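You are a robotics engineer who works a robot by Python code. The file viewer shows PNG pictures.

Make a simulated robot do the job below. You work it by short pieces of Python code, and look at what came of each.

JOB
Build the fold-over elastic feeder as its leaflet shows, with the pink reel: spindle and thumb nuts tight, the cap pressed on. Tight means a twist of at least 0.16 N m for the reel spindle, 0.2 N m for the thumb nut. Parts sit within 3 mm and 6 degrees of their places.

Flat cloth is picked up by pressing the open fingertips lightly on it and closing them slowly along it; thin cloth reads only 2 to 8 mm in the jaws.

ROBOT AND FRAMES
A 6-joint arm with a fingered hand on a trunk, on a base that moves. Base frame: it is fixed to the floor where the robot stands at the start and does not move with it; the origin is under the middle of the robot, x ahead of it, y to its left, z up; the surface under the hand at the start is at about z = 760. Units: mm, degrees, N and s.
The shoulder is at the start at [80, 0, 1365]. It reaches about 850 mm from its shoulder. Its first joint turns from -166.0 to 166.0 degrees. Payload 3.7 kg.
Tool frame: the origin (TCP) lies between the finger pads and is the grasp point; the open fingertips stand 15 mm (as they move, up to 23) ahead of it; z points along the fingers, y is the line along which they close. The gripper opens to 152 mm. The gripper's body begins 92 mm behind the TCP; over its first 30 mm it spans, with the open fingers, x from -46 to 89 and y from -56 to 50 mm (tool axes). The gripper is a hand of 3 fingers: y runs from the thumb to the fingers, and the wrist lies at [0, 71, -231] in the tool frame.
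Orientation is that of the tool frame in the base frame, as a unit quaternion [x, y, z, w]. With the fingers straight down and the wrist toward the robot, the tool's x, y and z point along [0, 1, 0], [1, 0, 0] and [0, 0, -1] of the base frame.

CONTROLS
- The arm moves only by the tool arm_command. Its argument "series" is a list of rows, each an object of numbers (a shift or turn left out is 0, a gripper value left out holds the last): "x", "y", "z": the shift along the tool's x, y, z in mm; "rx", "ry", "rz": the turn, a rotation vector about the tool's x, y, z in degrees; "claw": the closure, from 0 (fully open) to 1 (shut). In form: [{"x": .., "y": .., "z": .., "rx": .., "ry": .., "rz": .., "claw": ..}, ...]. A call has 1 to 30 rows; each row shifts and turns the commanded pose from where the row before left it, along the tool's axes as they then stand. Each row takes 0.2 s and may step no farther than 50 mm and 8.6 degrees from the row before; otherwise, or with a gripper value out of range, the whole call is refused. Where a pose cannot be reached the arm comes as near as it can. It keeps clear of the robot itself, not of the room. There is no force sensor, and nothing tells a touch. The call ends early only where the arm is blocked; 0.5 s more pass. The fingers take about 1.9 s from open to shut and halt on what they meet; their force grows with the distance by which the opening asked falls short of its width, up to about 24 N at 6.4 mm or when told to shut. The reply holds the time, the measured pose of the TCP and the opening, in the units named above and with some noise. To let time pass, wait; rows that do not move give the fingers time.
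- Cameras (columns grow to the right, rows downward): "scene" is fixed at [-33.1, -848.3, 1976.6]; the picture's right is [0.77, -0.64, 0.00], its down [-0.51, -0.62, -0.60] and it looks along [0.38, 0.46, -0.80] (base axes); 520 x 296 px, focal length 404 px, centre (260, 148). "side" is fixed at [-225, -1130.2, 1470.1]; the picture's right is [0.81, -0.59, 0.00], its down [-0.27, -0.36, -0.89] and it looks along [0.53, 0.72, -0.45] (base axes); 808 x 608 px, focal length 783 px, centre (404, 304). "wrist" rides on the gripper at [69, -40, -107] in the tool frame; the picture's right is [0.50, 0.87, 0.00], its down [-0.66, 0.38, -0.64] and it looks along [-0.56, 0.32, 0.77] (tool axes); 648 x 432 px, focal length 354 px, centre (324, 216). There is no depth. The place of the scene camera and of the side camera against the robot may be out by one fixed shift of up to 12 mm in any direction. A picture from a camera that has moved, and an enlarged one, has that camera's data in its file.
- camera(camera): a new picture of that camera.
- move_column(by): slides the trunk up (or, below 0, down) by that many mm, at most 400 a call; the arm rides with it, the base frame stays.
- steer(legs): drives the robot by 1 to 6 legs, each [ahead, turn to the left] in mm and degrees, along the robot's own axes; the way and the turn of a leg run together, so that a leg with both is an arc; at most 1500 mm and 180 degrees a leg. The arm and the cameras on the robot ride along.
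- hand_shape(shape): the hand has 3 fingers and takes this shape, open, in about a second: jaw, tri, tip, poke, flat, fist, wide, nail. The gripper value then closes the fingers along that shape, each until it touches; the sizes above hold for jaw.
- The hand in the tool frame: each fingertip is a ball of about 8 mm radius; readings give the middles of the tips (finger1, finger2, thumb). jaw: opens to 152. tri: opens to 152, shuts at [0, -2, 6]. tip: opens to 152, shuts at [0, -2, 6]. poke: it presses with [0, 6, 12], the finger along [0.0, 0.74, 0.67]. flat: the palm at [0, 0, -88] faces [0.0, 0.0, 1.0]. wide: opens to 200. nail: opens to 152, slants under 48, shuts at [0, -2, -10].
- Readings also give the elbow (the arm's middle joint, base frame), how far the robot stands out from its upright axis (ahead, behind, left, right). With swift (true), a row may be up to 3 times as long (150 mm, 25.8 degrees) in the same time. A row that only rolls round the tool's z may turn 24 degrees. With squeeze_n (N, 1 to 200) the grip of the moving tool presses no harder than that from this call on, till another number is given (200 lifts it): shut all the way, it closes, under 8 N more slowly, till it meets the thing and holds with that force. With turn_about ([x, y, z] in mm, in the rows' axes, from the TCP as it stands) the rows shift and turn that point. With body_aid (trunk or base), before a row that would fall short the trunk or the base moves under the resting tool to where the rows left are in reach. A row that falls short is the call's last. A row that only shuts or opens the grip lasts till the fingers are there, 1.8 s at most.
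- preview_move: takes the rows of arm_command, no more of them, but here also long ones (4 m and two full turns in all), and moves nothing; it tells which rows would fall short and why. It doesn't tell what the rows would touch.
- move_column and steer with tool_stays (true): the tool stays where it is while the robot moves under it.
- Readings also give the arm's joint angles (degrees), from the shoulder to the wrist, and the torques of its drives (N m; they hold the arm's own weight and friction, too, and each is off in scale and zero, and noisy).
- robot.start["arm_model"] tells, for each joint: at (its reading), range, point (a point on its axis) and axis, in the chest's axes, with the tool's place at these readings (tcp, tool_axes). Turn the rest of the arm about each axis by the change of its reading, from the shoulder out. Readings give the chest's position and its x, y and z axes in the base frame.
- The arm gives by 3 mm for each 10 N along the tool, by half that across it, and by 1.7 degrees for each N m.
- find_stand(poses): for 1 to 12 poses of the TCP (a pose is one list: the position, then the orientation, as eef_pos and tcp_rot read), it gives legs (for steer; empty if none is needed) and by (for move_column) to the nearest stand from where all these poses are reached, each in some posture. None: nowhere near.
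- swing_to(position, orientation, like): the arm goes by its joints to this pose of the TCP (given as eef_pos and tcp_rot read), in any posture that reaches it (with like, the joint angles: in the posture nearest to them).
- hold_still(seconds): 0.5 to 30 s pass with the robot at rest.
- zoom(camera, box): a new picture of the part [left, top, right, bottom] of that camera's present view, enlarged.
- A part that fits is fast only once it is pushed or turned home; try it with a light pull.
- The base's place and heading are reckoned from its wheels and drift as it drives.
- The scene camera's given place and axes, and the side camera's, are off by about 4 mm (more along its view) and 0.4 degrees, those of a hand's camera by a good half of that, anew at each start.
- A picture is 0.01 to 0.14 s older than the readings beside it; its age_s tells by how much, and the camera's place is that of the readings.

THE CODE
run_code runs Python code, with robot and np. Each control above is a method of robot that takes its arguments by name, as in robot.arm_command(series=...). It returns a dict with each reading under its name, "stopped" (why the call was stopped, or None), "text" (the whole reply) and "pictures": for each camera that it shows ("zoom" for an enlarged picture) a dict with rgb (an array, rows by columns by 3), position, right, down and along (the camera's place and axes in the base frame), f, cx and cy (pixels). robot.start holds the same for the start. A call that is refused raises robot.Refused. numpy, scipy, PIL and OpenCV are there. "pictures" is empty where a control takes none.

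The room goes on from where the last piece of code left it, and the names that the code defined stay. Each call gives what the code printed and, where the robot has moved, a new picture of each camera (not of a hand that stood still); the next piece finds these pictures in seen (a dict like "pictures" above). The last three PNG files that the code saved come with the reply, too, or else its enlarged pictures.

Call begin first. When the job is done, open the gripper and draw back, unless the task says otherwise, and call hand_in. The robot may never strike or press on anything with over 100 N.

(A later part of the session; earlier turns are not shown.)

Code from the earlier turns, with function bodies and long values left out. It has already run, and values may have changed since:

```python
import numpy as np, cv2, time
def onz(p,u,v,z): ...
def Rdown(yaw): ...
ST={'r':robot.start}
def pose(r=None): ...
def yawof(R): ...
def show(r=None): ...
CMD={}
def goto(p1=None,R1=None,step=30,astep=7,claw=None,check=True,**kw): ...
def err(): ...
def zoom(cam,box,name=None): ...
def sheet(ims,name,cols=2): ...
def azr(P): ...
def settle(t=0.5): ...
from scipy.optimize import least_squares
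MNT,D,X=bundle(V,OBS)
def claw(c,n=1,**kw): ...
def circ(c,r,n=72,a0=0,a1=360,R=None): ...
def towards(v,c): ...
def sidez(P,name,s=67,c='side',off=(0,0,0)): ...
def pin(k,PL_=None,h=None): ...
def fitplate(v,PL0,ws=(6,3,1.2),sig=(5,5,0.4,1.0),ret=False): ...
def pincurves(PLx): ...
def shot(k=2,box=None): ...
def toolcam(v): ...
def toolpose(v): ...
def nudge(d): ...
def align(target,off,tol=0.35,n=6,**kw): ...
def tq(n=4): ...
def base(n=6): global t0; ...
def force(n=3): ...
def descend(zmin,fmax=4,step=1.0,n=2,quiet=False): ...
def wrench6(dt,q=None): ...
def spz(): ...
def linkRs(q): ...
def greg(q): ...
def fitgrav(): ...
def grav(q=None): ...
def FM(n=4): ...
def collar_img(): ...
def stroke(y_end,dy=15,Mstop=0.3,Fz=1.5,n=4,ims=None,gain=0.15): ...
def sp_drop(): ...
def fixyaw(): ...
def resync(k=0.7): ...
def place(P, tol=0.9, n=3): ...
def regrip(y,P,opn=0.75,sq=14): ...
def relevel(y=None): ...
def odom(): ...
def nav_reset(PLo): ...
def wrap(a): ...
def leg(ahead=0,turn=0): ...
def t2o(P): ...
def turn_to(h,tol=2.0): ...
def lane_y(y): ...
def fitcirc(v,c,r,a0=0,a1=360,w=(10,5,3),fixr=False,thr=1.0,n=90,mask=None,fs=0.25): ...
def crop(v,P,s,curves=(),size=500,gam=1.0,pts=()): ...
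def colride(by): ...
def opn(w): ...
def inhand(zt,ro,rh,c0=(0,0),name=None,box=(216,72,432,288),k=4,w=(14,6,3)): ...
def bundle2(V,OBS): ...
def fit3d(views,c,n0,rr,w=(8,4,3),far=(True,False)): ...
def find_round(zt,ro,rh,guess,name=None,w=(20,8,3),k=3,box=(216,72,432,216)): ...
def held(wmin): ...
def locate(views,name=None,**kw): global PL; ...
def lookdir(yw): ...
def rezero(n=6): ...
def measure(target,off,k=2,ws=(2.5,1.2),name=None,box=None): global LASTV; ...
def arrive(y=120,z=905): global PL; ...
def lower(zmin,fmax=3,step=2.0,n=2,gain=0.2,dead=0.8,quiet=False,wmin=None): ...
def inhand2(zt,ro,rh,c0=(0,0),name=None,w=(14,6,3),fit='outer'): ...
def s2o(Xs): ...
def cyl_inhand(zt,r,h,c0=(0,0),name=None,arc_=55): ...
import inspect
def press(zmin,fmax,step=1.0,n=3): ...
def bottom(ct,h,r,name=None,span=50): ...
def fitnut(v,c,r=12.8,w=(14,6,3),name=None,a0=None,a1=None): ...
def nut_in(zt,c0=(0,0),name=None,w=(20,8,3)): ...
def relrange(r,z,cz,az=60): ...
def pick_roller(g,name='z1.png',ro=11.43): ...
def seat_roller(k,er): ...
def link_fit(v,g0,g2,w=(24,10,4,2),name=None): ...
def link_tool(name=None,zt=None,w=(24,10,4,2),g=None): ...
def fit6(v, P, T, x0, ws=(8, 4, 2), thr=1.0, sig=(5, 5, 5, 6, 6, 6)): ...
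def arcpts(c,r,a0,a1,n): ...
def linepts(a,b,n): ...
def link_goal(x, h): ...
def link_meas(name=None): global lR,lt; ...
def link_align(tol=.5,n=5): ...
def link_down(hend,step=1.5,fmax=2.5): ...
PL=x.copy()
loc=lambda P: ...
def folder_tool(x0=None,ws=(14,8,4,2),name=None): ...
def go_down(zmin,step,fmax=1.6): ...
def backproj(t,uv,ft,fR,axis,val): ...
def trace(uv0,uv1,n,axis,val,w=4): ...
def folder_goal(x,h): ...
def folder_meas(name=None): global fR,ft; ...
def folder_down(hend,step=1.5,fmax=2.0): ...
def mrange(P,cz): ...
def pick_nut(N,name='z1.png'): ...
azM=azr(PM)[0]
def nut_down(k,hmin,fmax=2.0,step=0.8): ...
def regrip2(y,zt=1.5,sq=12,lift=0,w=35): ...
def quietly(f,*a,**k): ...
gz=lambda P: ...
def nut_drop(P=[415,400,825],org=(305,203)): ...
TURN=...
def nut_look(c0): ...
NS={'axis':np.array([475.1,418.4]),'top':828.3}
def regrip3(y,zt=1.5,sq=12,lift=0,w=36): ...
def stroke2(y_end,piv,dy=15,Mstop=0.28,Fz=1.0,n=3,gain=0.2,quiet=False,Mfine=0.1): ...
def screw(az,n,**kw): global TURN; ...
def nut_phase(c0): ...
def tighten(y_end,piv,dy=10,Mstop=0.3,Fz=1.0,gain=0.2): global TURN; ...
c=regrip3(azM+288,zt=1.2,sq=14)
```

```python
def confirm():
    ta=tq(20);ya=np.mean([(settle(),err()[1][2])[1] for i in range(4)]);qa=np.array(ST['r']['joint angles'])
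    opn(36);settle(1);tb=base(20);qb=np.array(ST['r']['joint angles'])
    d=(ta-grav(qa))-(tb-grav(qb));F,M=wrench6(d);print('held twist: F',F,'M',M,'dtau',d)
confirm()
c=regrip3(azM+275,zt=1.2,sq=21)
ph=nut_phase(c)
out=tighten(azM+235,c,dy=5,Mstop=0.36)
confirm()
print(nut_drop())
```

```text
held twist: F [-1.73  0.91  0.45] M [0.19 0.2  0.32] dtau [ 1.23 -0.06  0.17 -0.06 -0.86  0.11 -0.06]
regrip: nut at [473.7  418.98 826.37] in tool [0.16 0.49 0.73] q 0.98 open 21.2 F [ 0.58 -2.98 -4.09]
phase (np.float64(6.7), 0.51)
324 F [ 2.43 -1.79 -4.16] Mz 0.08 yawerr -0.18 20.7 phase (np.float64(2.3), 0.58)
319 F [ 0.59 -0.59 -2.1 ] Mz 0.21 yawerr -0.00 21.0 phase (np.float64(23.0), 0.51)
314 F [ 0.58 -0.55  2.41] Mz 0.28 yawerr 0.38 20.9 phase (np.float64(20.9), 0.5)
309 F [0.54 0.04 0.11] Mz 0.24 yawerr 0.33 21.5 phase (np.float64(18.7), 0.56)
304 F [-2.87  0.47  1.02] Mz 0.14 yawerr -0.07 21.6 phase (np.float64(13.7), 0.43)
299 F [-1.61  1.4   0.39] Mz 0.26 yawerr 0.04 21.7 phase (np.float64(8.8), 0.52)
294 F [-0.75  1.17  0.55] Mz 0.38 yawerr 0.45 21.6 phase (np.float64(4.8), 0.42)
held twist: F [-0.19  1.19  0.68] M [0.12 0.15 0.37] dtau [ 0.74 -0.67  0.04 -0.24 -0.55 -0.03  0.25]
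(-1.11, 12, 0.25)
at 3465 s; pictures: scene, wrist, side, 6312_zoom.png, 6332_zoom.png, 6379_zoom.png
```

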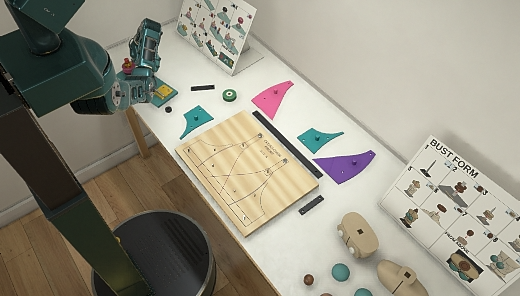

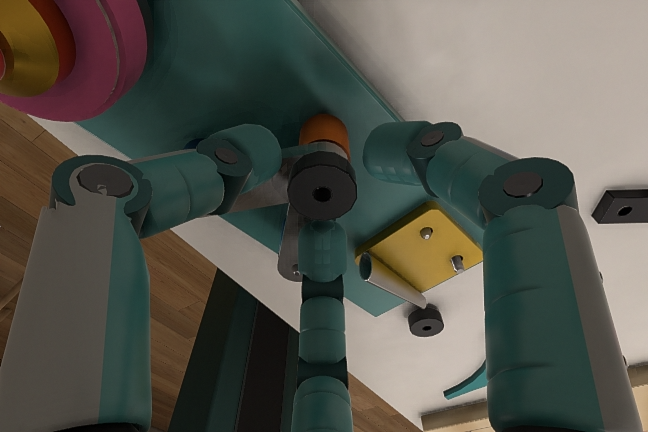

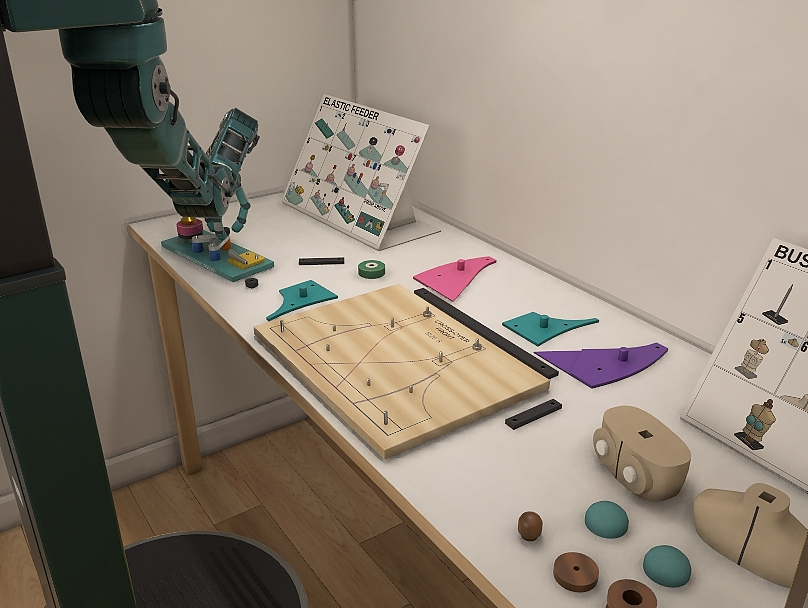

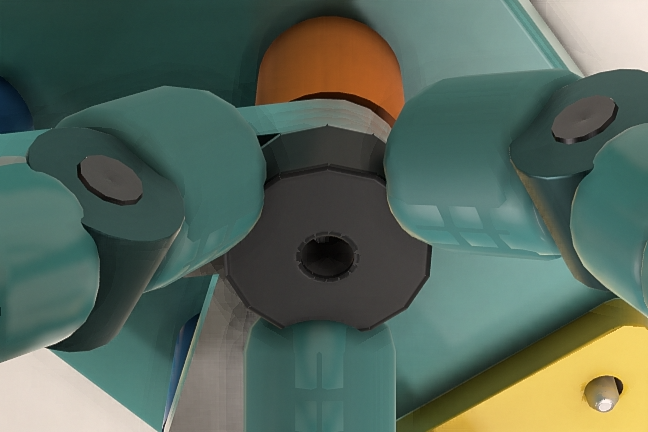

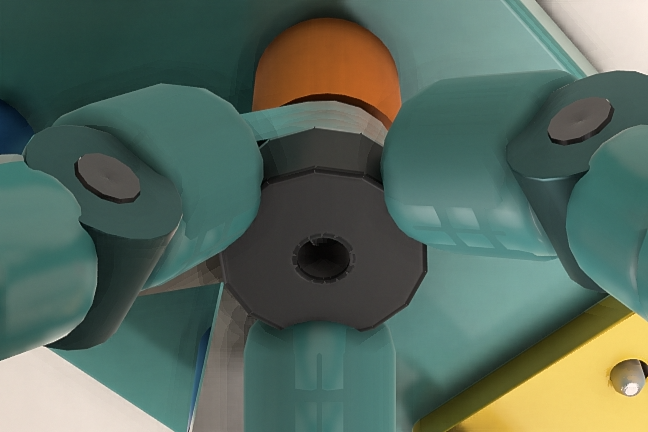

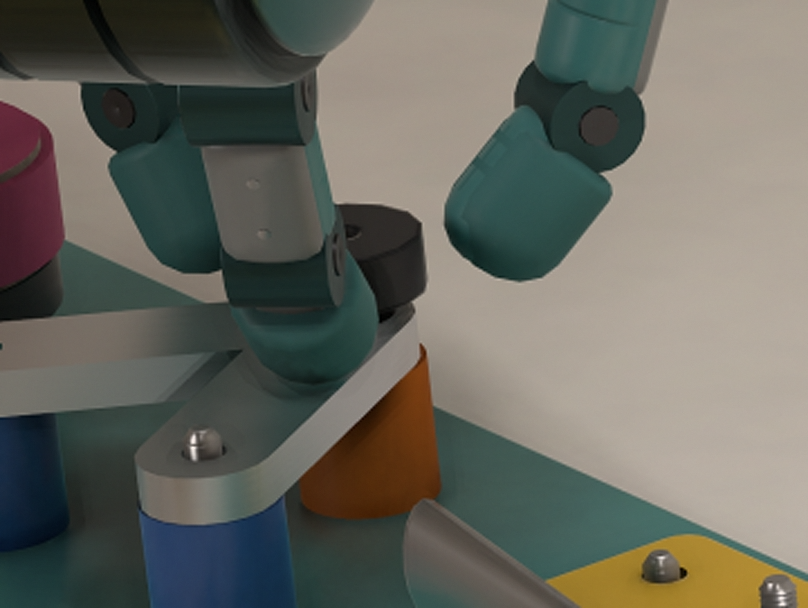

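```python
resync(.7);fixyaw();opn(44)
goto(np.r_[CMD['p'][:2],870],step=8,check=False);goto(None,270)
colride(62)
N=s2o(X['nut']);print(N,azr(N))
goto(np.r_[N[:2],860],239,step=18);settle();show()
ct=pick_nut(N);show()
```

```text
[441.4  232.99 776.81] (np.float64(41.35984451627332), np.float64(381.3406761952967))
t 3473.8 p [438.7 231.7 862.7] yaw -121.1 z [  0.1   0.2 -57.3] open 43.5 q [-39.0, 7.6, 0.0, 118.7, 13.6, -88.1, 163.0] base [75.4, -18.9, -1.4] chest [75.1, -17.3, 1299.8]
hole [441.33 232.85 776.5 ] 3.11 0.88 poly [441.17 233.1  776.5 ] apothem 13.05 flat dir 7.2 inl 0.69
[  3.81   0.65 -40.87]
hole [-1.19  1.17  4.5 ] 3.35 1.0 outer [-1.06  1.08  4.5 ] 13.38 1.0 -> top centre [0.28 0.31 2.17] open 43.5
[443.7 235.  778.3]
hole [-0.54  1.74  0.7 ] 3.29 1.0 outer [-0.38  1.64  0.7 ] 13.13 1.0 -> top centre [-0.38  1.64  0.45] open 43.5
[[ 13.7   8.1   5.9]
 [-17.    9.7   5.7]
 [ -0.6 -20.    5.7]] 23.3
hole [-0.92 -1.64  0.3 ] 3.31 1.0 outer [-0.83 -1.69  0.3 ] 13.08 0.87 -> top centre [-1.02 -1.58  0.46] open 22.9
t 3486.3 p [442.1 232.6 800.6] yaw -121.2 z [ -0.4  -0.1 -57.3] open 22.9 q [-39.0, 4.4, 0.0, 108.4, 13.9, -75.5, 159.9] base [75.4, -18.9, -1.4] chest [75.2, -17.1, 1299.8]
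at 3486 s; pictures: scene, wrist, side, z1.png
```

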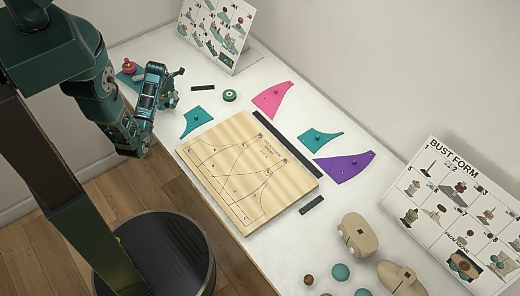

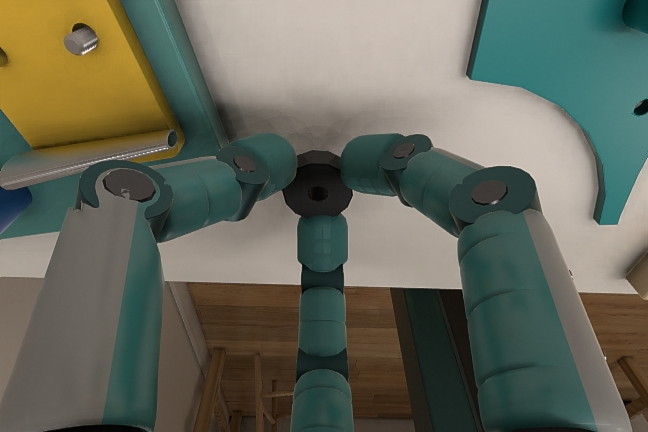

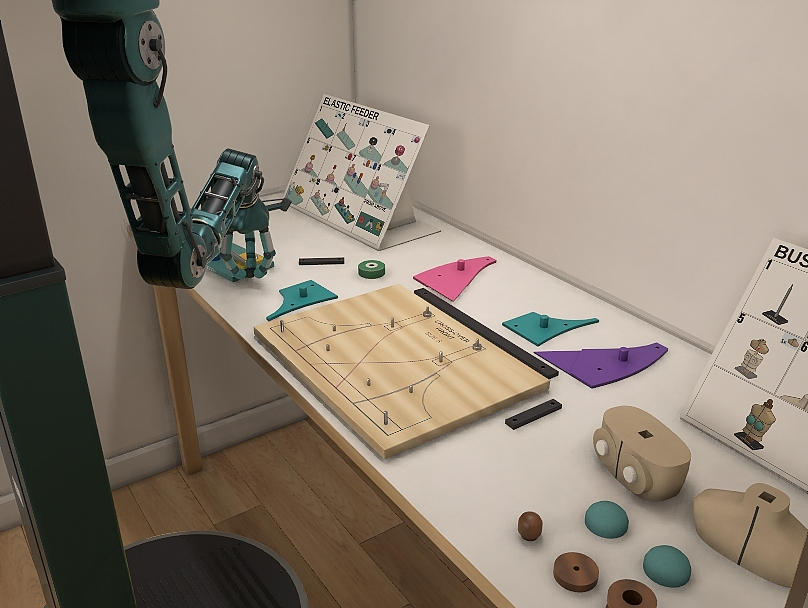

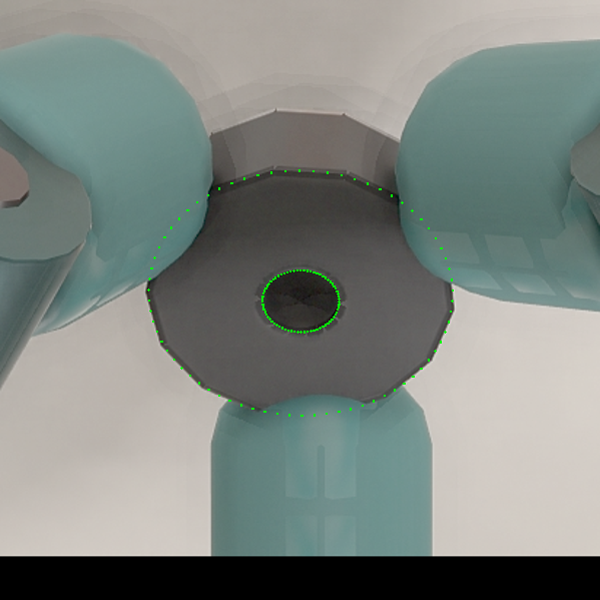

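```python
OFF=ct+[0,0,15.0]
PF=pin('F2');azF=azr(PF)[0];yw=azF+283
goto(np.r_[CMD['p'][:2],845],step=10)
goto(np.r_[(PF-Rdown(yw)@OFF)[:2],842],yw-40,step=10,astep=4)
goto(np.r_[(PF-Rdown(yw)@OFF)[:2],PF[2]+OFF[2]+20],yw,step=10,astep=4);relevel();held(17);fixyaw()
place(np.r_[(PF-Rdown(yw)@OFF)[:2],PF[2]+OFF[2]+20])
c,q=nut_look(ct);print(c,q);
if q>0.7: ct=c
OFF=ct+[0,0,15.0]
er,x,cnt=measure(lambda x:pin('F2',x),OFF,ws=(6,3,1.2),name='z2.png');print(er,x,cnt);show();print(err())
sidez([436,303,805],'z1.png',s=35)
```

```text
[-0.38 -1.82 -0.11] 0.75
[ -0.24  -0.63 -20.34] [450.87 416.79 777.41 -81.6 ] {(0, 1): 28, (0, -1): 36}
t 3497.3 p [495.7 305.5 830.7] yaw -32.9 z [  0.1  -0.2 -57.3] open 23.5 q [-37.3, 35.8, 0.0, 65.6, 40.0, -112.4, 80.9] base [75.4, -18.9, -1.4] chest [75.2, -17.0, 1299.8]
(array([-0.42, -0.65,  0.64]), array([-0.2 , -0.11,  0.32]))
at 3497 s; pictures: scene, wrist, side, z2.png, z1.png
```

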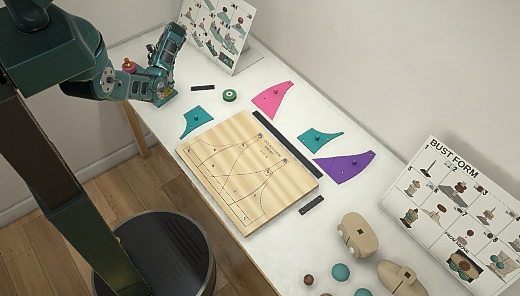

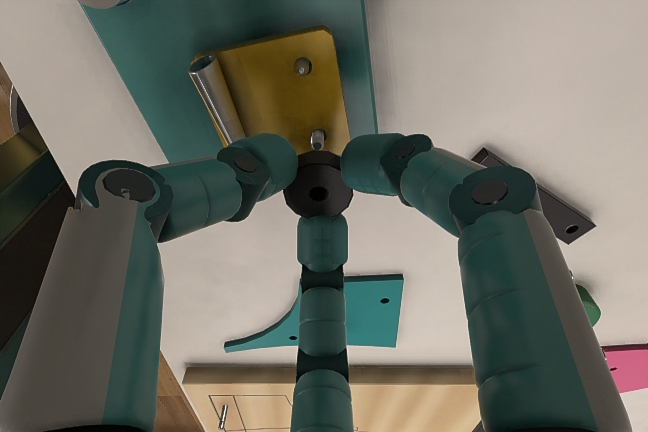

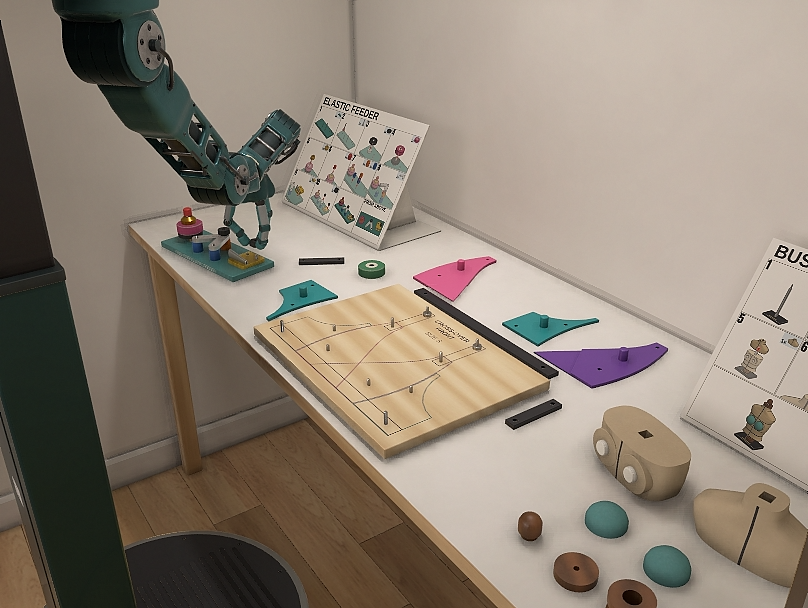

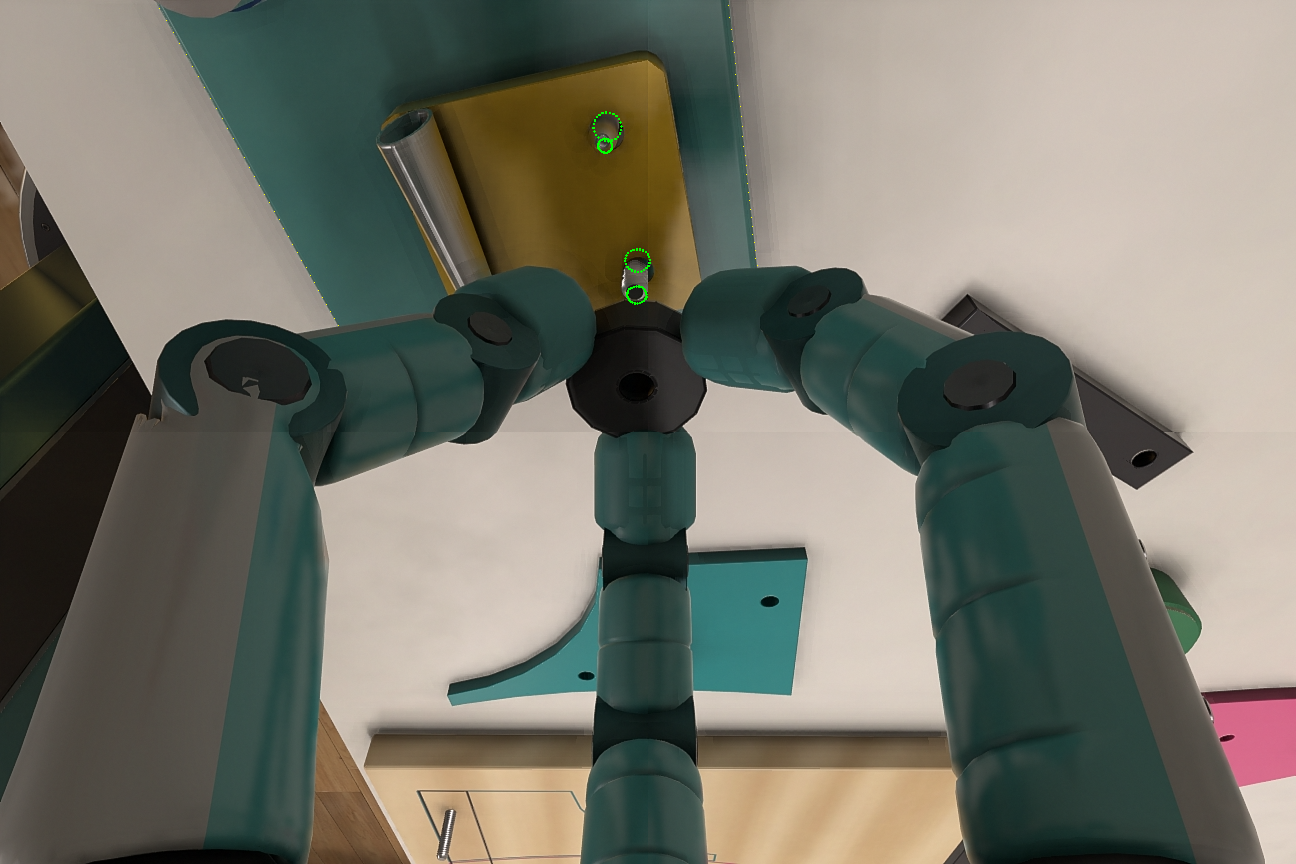

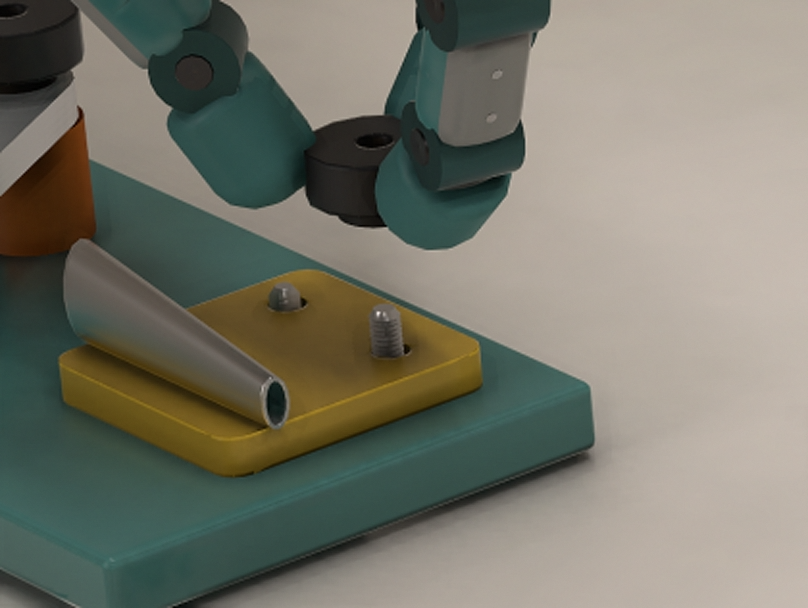

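```python
vv=shot(3,(216,0,432,288));x,cnt,e=fitplate(shot(),PL,ws=(3,1.2),ret=True,sig=(1.5,1.5,1.2,.25));print(x)
ims=[]
for k,r_ in (('F1',1.5),('F2',2.0)):
    P=pin(k,x);c,r,q,e=fitcirc(vv,P,r_,w=(6,3,2),n=60);print(k,P,c,r,q)
    ims.append(crop(vv,P,8,[circ(c,r),circ(P,.1)],500,.7))
sheet(ims,'z1.png',2)
```

```text
[450.76 417.46 777.41 -81.6 ]
F1 [488.76 338.16 789.11] [488.62 338.22 789.11] 1.32 1.0
F2 [493.43 306.5  794.01] [493.07 306.6  794.01] 1.93 1.0
at 3498 s; pictures: scene, wrist, side, z1.png
```

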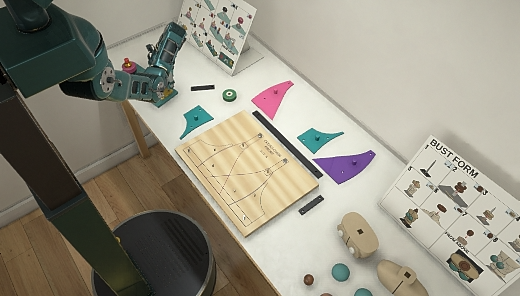

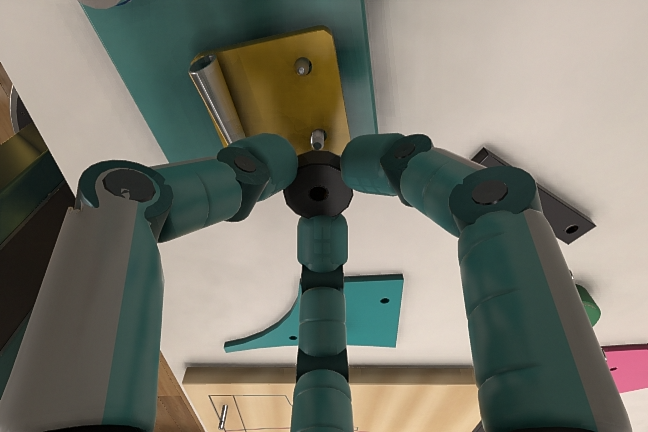

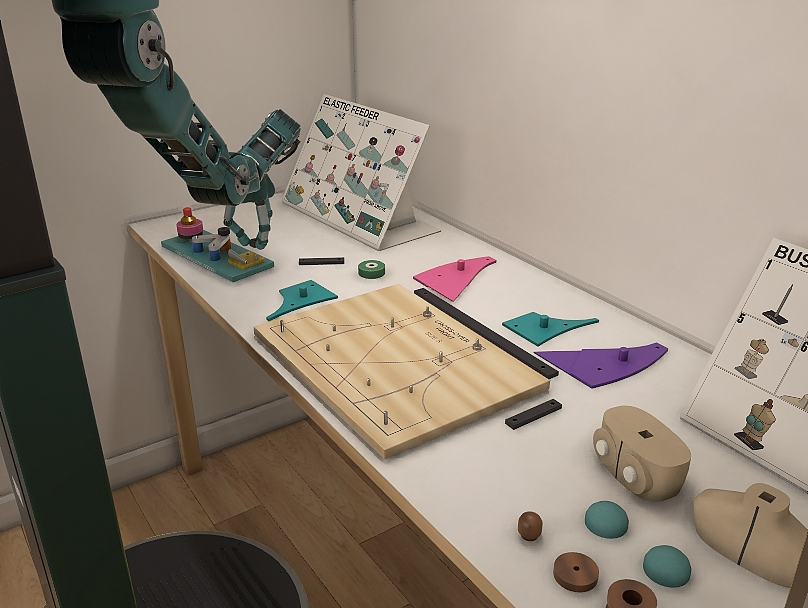

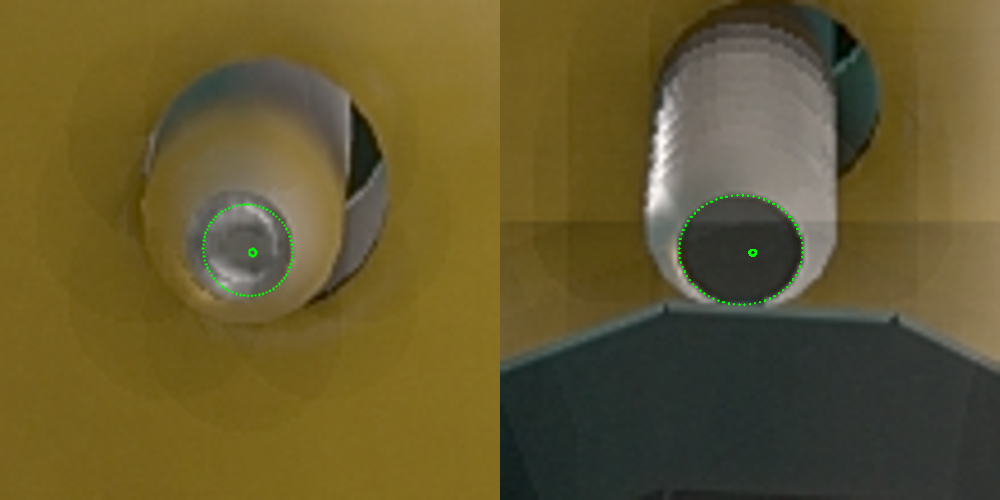

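```python
def f2_err():
    x,cnt=fitplate(shot(),PL,ws=(3,1.2),sig=(1.5,1.5,1.2,.25));vv=shot(3,(216,0,432,144))
    c,r,q,e=fitcirc(vv,pin('F1',x),1.35,w=(12,6,3),n=60,fixr=True);p,R=toolpose(vv)
    if q<0.7 or np.linalg.norm(c-pin('F1',x))>1.8: print('poor F1',q,c-pin('F1',x));c=pin('F1',x)
    tgt=np.r_[c[:2]+[4.45,-31.62]+0.6*np.array([np.cos(np.radians(yw+120)),np.sin(np.radians(yw+120))]),x[2]+16.6]
    return tgt-(p+R@OFF)
er=f2_err();print(er)
nudge(np.r_[er[:2],0]);goto(CMD['p']+[0,0,er[2]+3],step=5,check=False)
for i in range(5):
    er=f2_err();print(er)
    if np.linalg.norm(er[:2])<.45: break
    nudge(np.r_[.8*er[:2],0])
rezero()
for i in range(16):
    er=f2_err();F,M=FM(3);print('err',er,'F',F,'z %.1f'%CMD['p'][2],ST['r']['opening'])
    if er[2]>3.3 and F[2]>0.8 or er[2]>4.6 or F[2]>5: break
    if F[2]>1.2: d=np.r_[np.clip(0.35*F[:2]+0.2*er[:2],-.6,.6),np.clip(0.3*(F[2]-2.2),-.6,.6)]
    else: d=np.r_[np.clip(0.5*er[:2]*(er[2]<1)+0.25*F[:2]*(np.linalg.norm(F[:2])>1),-.6,.6),-0.8]
    nudge(d)
sidez([436,303,805],'z1.png',s=30)
```

```text
[ -0.63   0.84 -20.34]
[-0.81 -0.02 -4.41]
[ 0.48  0.39 -4.48]
[ 0.33 -0.01 -5.19]
err [ 0.38  0.2  -5.18] F [ 0.15 -0.19  0.27] z 812.7 23.7
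err [ 0.68 -1.56 -4.01] F [ 0.47 -0.48  0.14] z 811.9 23.3
err [ 0.48 -1.48 -4.01] F [ 0.45 -0.22 -0.02] z 811.1 23.7
err [-0.34 -0.54 -2.8 ] F [ 0.06 -0.19  0.13] z 810.3 23.9
err [-0.14 -0.35 -1.3 ] F [0.41 0.18 1.12] z 809.5 23.1
err [-0.19 -0.2  -0.56] F [ 0.49  0.31 -0.12] z 808.7 23.8
err [-0.14  0.86  0.02] F [0.74 1.73 1.84] z 807.9 24.4
err [-0.13  0.17  0.16] F [0.43 0.36 1.43] z 807.8 24.4
err [-0.16  0.12  0.07] F [0.52 0.34 0.5 ] z 807.6 24.6
err [ 0.64 -0.08  2.05] F [1.31 0.96 0.06] z 806.8 23.5
err [ 0.36 -0.19  2.22] F [ 0.97  1.13 -0.57] z 806.0 24.3
err [ 0.07 -0.57  3.19] F [ 0.84  0.64 -0.32] z 805.2 24.0
err [-0.04 -0.59  3.43] F [ 0.45  0.02 -0.2 ] z 804.4 22.5
err [-0.28 -0.47  4.98] F [ 0.19 -0.48 -1.61] z 803.6 24.2
at 3554 s; pictures: scene, wrist, side, z1.png
```

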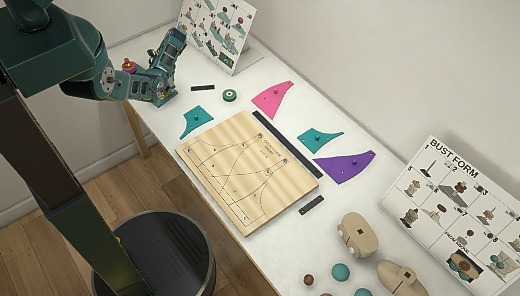

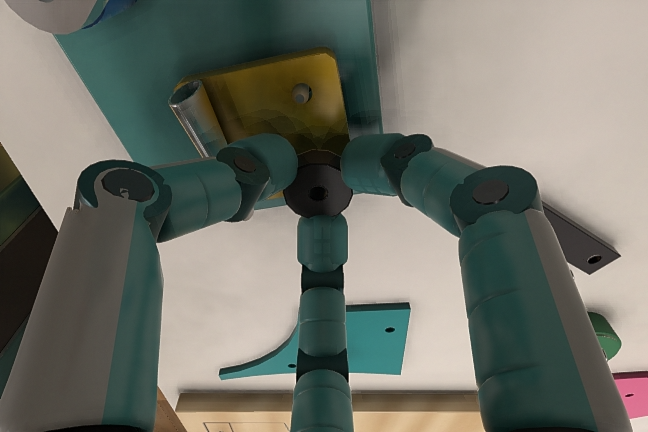

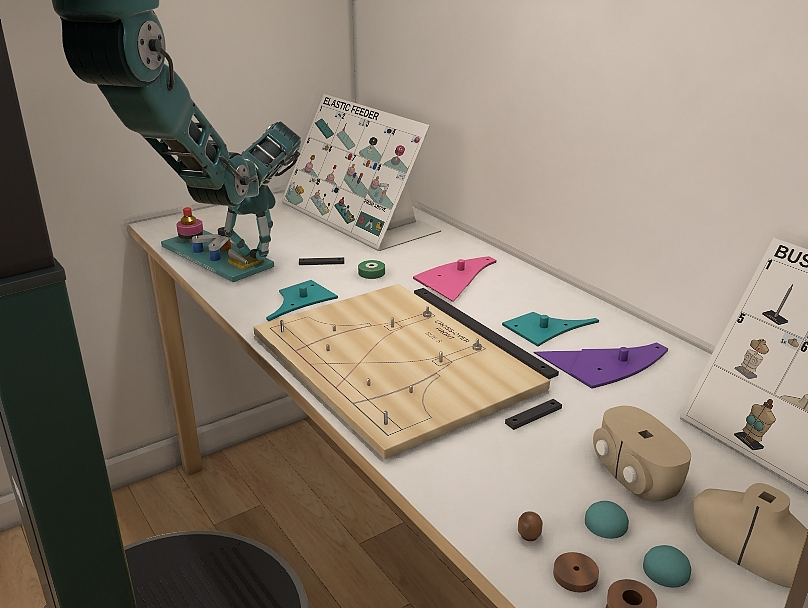

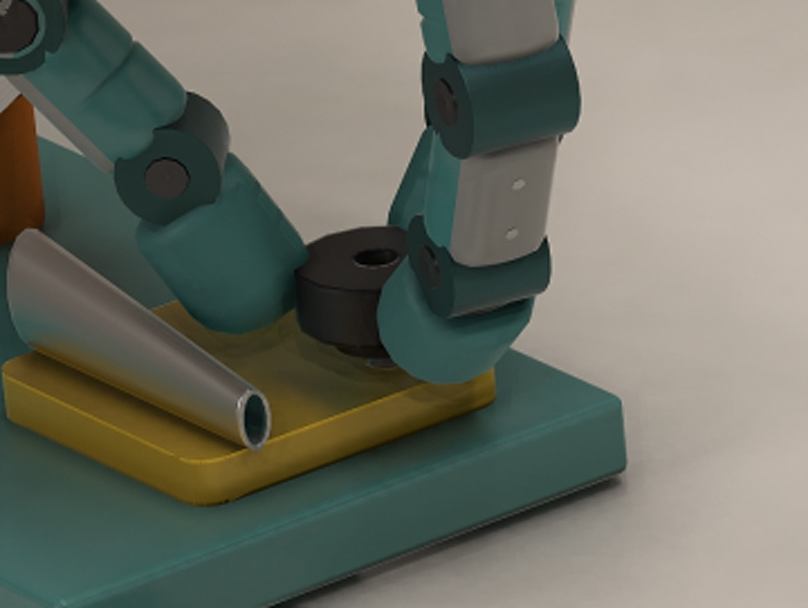

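```python
for i in range(4):
    F,M=FM(3);print(F,pose()[0]);nudge(np.clip(np.r_[0.25*F[:2],0.4*(F[2]-1.2)],-0.8,0.8))
p,R=pose();c,q=nut_look(ct);print(c,q,p+R@c)
NS={'axis':(p+R@c)[:2],'top':(p+R@c)[2]};y0=yawof(pose()[1])
out=stroke2(azF+197,ct,dy=12,Fz=0.5);TURN=(y0-yawof(pose()[1]))%360
p,R=pose();c,q=nut_look(ct);print(c,q,p+R@c,TURN)
sidez([436,303,805],'z1.png',s=30)
zoom('scene',[140,78,186,104],'z2.png')
```

```text
[-0.22 -0.43 -1.06] [495.2 308.  805. ]
[1.27 0.82 1.04] [494.7 306.9 803.6]
[-2.58 -1.03  3.58] [495.2 307.  803.4]
[-0.64 -0.37  0.95] [495.  307.  803.6]
[ 0.04 -2.1  -0.59] 0.81 [493.06 307.98 804.28]
315 p [494.6 306.4 803.6] F [ 3.77  2.92 -0.33] Mz 0.02 yawerr 0.37 24.1
303 p [495.5 306.3 805. ] F [-0.73 -1.82  1.67] Mz 0.08 yawerr 0.29 24.4
291 p [494.9 305.3 805.3] F [-0.62 -1.29  0.71] Mz 0.05 yawerr 0.06 24.6
279 p [494.7 304.9 805.5] F [-0.39 -0.25  0.31] Mz 0.03 yawerr 0.14 23.7
267 p [494.6 305.3 805.3] F [-1.14 -4.63  1.85] Mz 0.08 yawerr 0.10 23.6
255 p [494.  304.7 805.2] F [ 0.97 -2.55  1.34] Mz -0.04 yawerr 0.49 23.6
243 p [493.7 304.4 805.2] F [ 0.38 -2.27 -0.85] Mz -0.03 yawerr 0.26 24.6
241 p [493.4 304.4 804.7] F [2.83 0.13 0.7 ] Mz -0.08 yawerr 0.12 23.7
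[-0.3  -2.01  0.14] 0.84 [494.22 306.31 804.76] 86.20291602551222
at 3590 s; pictures: scene, wrist, side, z1.png, z2.png
```

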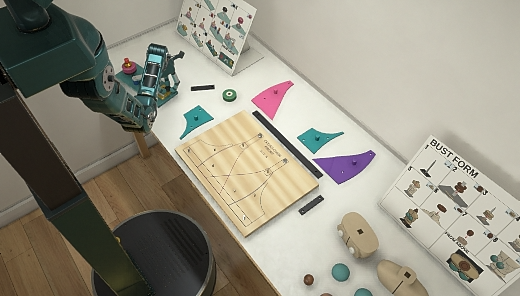

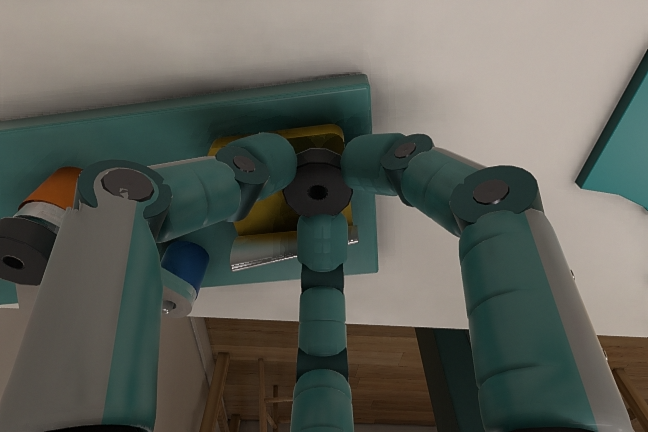

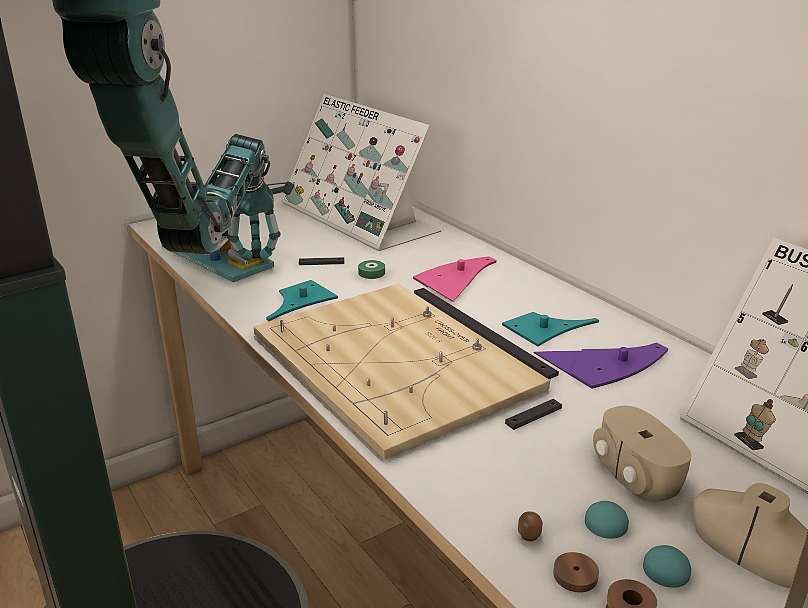

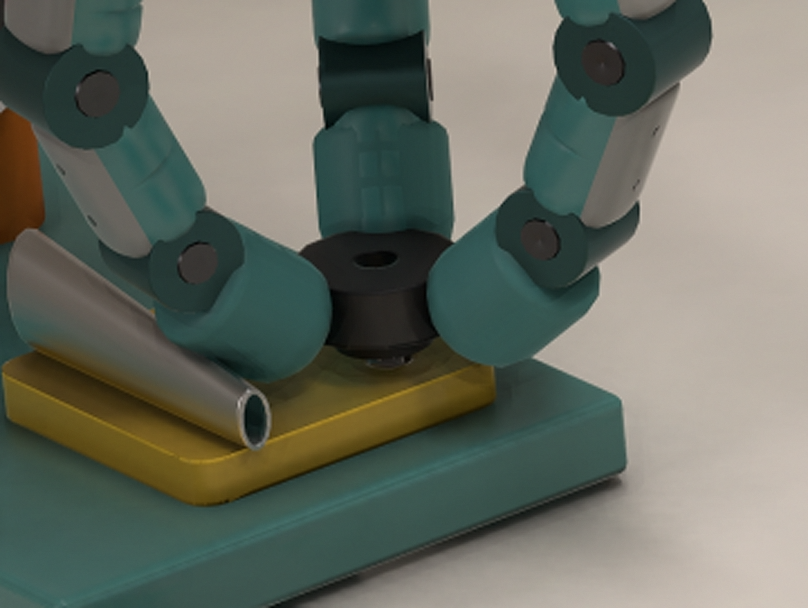

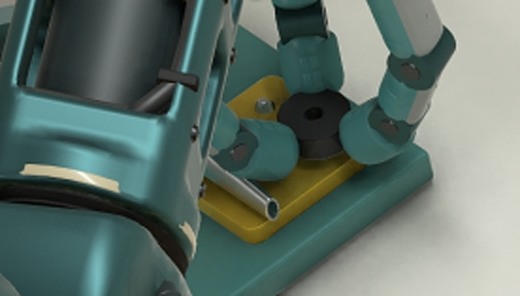

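```python
pv=np.r_[ct[:2],0]
for y in (252,263,273):
    Rn=Rdown(y);goto(CMD['p']+CMD['R']@pv-Rn@pv,Rn,astep=4,check=False);F,M=FM(2);print(y,F,M[2]);nudge(np.clip(np.r_[.2*F[:2],0.3*(F[2]-.5)],-.8,.8))
TURN-=32
NS={'axis':np.array([493.6,307.1]),'top':804.5}
PS=[436,303,805]
def screw2(n,y0c=328,y1c=272,zt=2.3,sq=12,w=31):
    global TURN
    for k in range(n):
        c=regrip3(y0c,zt=zt,sq=sq,w=w);y0=yawof(pose()[1])
        out=stroke2(y1c,c,dy=19,quiet=True,Fz=0.3);d=(y0-yawof(pose()[1]))%360;TURN+=d;NS['top']-=d/360
        print('turned %.0f'%TURN,np.round(out,2),'top %.1f'%NS['top'],nut_drop(PS,ORG) if 'ORG' in globals() else '')
        if max(out)>0.17: break
screw2(2)
sidez(PS,'z1.png',s=30)
```

```text
252 [-0.96  0.13 -1.41] 0.022405841826733393
263 [-0.27  1.1   0.56] 0.04782680475336243
273 [-0.86 -0.09 -0.19] -0.02099782828113132
regrip: nut at [493.96 307.55 805.99] in tool [1.39 1.2  1.22] q 0.94 open 22.1 F [ 1.22  0.53 -1.02]
turned 110 [-0.07  0.03 -0.04] top 804.3 
regrip: nut at [492.86 307.87 804.26] in tool [0.37 1.01 1.84] q 0.99 open 23.2 F [ 1.87 -0.9  -1.71]
309 p [492.3 309.6 807.9] F [ 0.25 -3.53  0.65] Mz 0.15 yawerr 0.26 23.1
turned 166 [0.15 0.09 0.08 0.02] top 804.2
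at 3657 s; pictures: scene, wrist, side, z1.png
```

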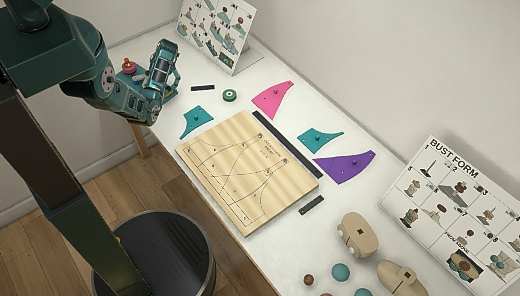

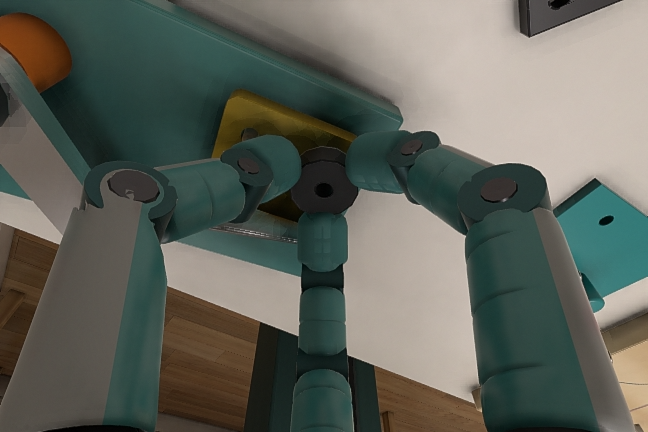

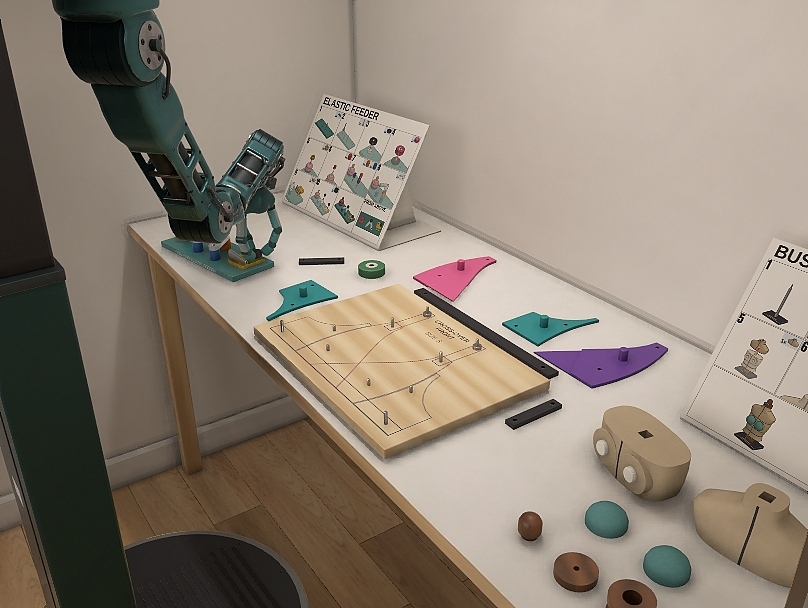

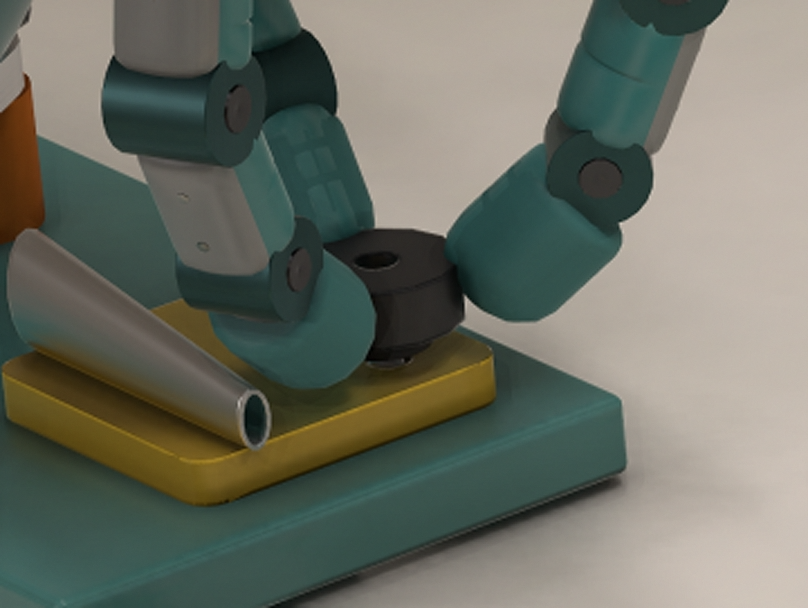

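```python
g_=gz(PS);ORG=(352,246);tmN=g_[246:274,352:416].copy()
screw2(10)
sidez(PS,'z1.png',s=30)
```

```text
regrip: nut at [492.94 307.39 805.61] in tool [0.51 0.08 2.39] q 1.0 open 22.3 F [ 0.3  -0.58 -0.74]
turned 222 [ 0.08  0.07 -0.16] top 804.0 (0.19, 0, 0.94)
regrip: nut at [492.75 307.98 804.7 ] in tool [1.18 0.98 2.2 ] q 1.0 open 23.6 F [ 1.79  0.89 -1.17]
turned 278 [ 0.    0.08 -0.02] top 803.9 (0.37, 0, 0.95)
regrip: nut at [493.04 307.76 803.71] in tool [0.58 1.56 2.  ] q 1.0 open 19.6 F [-0.75  0.38 -0.32]
turned 333 [-0.11 -0.07 -0.04] top 803.7 (0.37, 0, 0.94)
regrip: nut at [492.29 307.73 804.56] in tool [0.43 1.01 2.25] q 0.98 open 23.2 F [ 0.23 -0.08 -1.  ]
272 p [494.7 308.6 805.4] F [-0.03 -5.63  1.62] Mz -0.00 yawerr 0.41 22.5
turned 389 [ 0.02  0.07 -0.  ] top 803.6 (0.56, 1, 0.95)
regrip: nut at [493.55 306.96 804.15] in tool [1.17 1.21 1.55] q 0.99 open 20.0 F [-0.95  0.23 -1.1 ]
turned 445 [ 0.01 -0.07 -0.15] top 803.4 (0.74, 0, 0.96)
regrip: nut at [493.21 307.71 804.5 ] in tool [0.73 0.96 2.4 ] q 0.97 open 22.4 F [ 3.48  0.76 -0.39]
272 p [494.3 308.1 805.6] F [-2.15 -4.12 -0.43] Mz 0.13 yawerr 0.29 22.4
turned 501 [0.05 0.07 0.13] top 803.3 (0.93, 1, 0.86)
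regrip: nut at [492.51 306.75 804.59] in tool [0.54 0.37 2.41] q 0.95 open 23.6 F [-0.75  0.33 -1.9 ]
309 p [491.9 306.9 806.8] F [ 2.3   2.69 -4.04] Mz -0.06 yawerr 0.26 22.6
272 p [493.2 307.9 805.5] F [ 3.02  3.36 -2.23] Mz -0.10 yawerr 0.06 23.5
turned 557 [-0.06  0.03 -0.1 ] top 803.1 (1.11, 0, 0.96)
regrip: nut at [492.94 307.09 804.7 ] in tool [-0.3   1.04  3.01] q 0.91 open 20.4 F [ 0.82 -1.89 -0.81]
turned 613 [ 0.05 -0.14  0.04] top 802.9 (1.3, 1, 0.96)
regrip: nut at [492.66 308.31 804.28] in tool [0.35 1.49 2.32] q 0.96 open 21.8 F [-0.55 -0.18 -0.62]
290 p [492.3 308.4 805.7] F [ 4.25  4.81 -5.78] Mz -0.19 yawerr 0.28 21.7
big force
turned 651 [-0.   -0.19  9.  ] top 802.8 (-2.78, 12, 0.3)
at 3889 s; pictures: scene, wrist, side, z1.png
```

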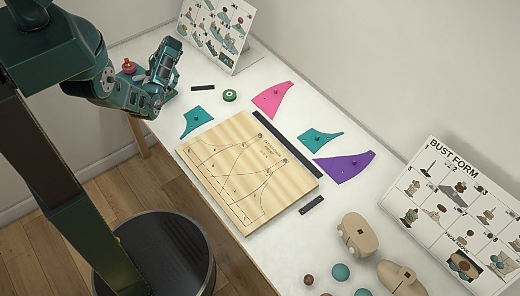

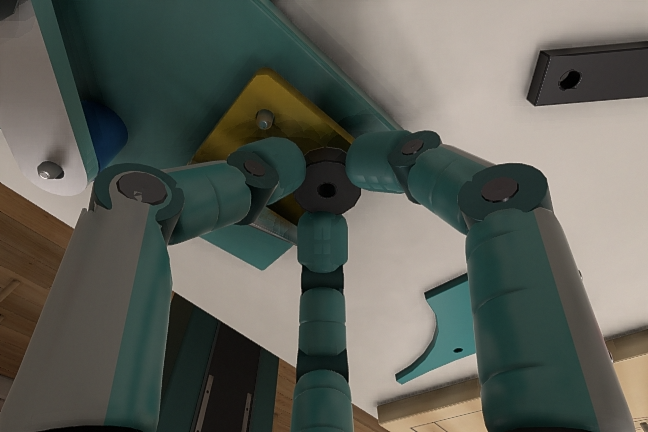

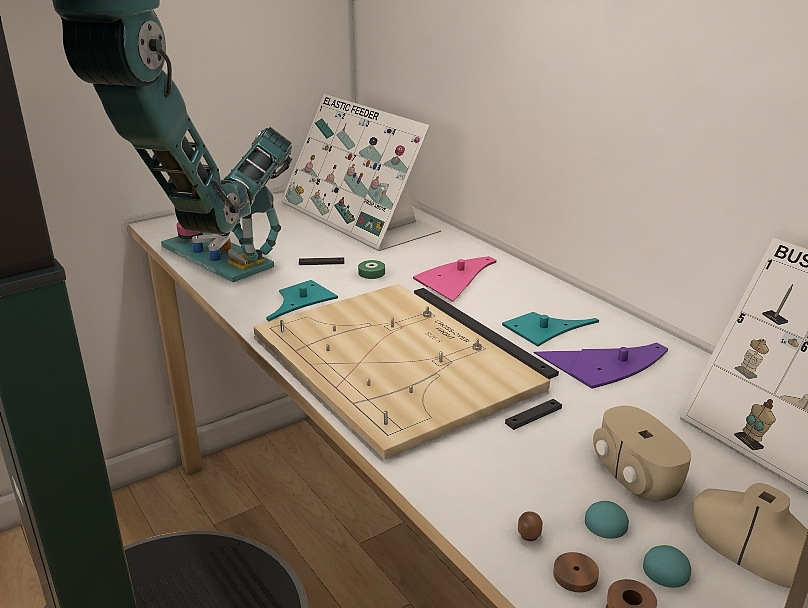

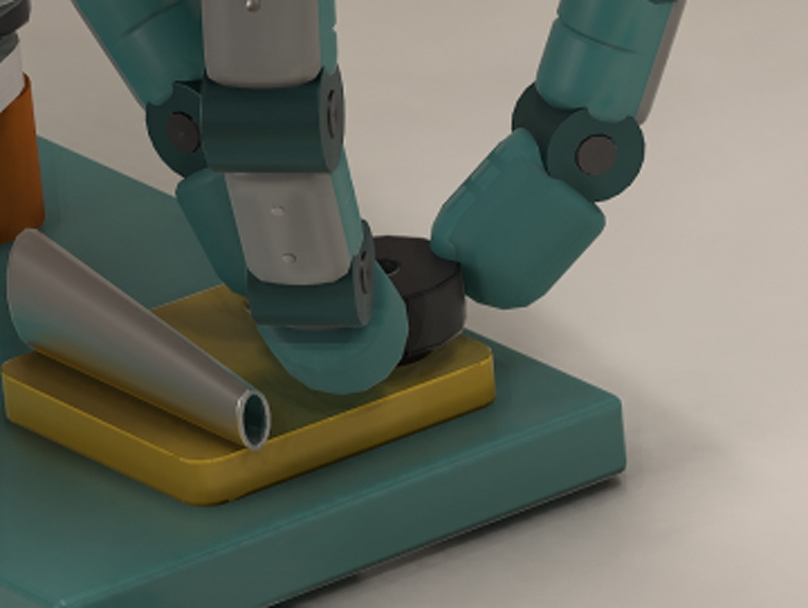

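```python
src=inspect.getsource(stroke2).replace('>8.5','>11');exec(src)
NS['top']+=0.5
screw2(10,zt=2.0)
sidez(PS,'z1.png',s=30)
```

```text
regrip: nut at [493.32 308.33 804.26] in tool [1.07 0.53 2.24] q 1.0 open 21.3 F [-1.11 -0.7  -0.51]
turned 706 [0.07 0.03 0.04] top 803.2 (1.67, 0, 0.95)
regrip: nut at [492.5  307.79 803.35] in tool [-0.08  0.63  1.05] q 0.99 open 21.5 F [ 1.16 -1.34 -1.64]
turned 762 [-0.08 -0.08 -0.02] top 803.0 (1.67, 0, 0.96)
regrip: nut at [492.72 307.49 803.62] in tool [0.99 0.46 2.29] q 0.98 open 23.3 F [-0.67 -0.67 -0.54]
turned 818 [-0.13 -0.15 -0.12] top 802.9 (1.85, 1, 0.94)
regrip: nut at [493.4  308.86 803.12] in tool [1.55 1.05 1.87] q 0.99 open 22.8 F [-0.06 -1.01 -1.37]
turned 874 [0.03 0.1  0.08] top 802.7 (2.04, 1, 0.97)
regrip: nut at [493.18 308.04 803.89] in tool [0.52 0.38 2.21] q 0.97 open 23.4 F [-0.14 -0.71 -0.16]
turned 930 [-0.01  0.01 -0.05] top 802.6 (2.22, 1, 0.95)
regrip: nut at [491.71 307.32 803.06] in tool [0.73 0.36 2.54] q 1.0 open 22.4 F [-0.75 -1.37 -0.67]
turned 986 [ 0.01 -0.08 -0.1 ] top 802.4 (2.41, 0, 0.97)
regrip: nut at [492.9  307.69 802.66] in tool [0.89 0.49 2.74] q 0.98 open 20.6 F [-0.47 -0.63 -0.14]
turned 1042 [-0.05 -0.05 -0.08] top 802.3 (2.59, 0, 0.97)
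regrip: nut at [492.5  308.32 802.09] in tool [1.07 0.74 1.41] q 1.0 open 23.0 F [-0.62  0.23 -1.75]
turned 1098 [ 0.08 -0.16 -0.07] top 802.1 (2.78, 0, 0.93)
regrip: nut at [492.03 307.41 803.43] in tool [0.17 0.63 2.17] q 0.88 open 20.8 F [ 2.29  4.56 -3.2 ]
309 p [491.9 310.1 804.1] F [ 3.39  4.76 -1.42] Mz -0.13 yawerr 0.37 20.7
290 p [493.2 308.7 804.3] F [ 4.3   3.21 -1.52] Mz -0.08 yawerr 0.28 20.5
turned 1154 [-0.13 -0.08  0.09] top 801.9 (2.96, 0, 0.97)
regrip: nut at [492.19 307.3  801.78] in tool [1.51 1.27 1.83] q 0.99 open 22.4 F [-0.36 -1.65 -0.56]
272 p [493.5 309.6 804.5] F [-2.03 -3.99 -0.46] Mz 0.13 yawerr 0.18 22.2
turned 1210 [0.08 0.04 0.13] top 801.8 (2.96, 1, 0.97)
at 4145 s; pictures: scene, wrist, side, z1.png
```

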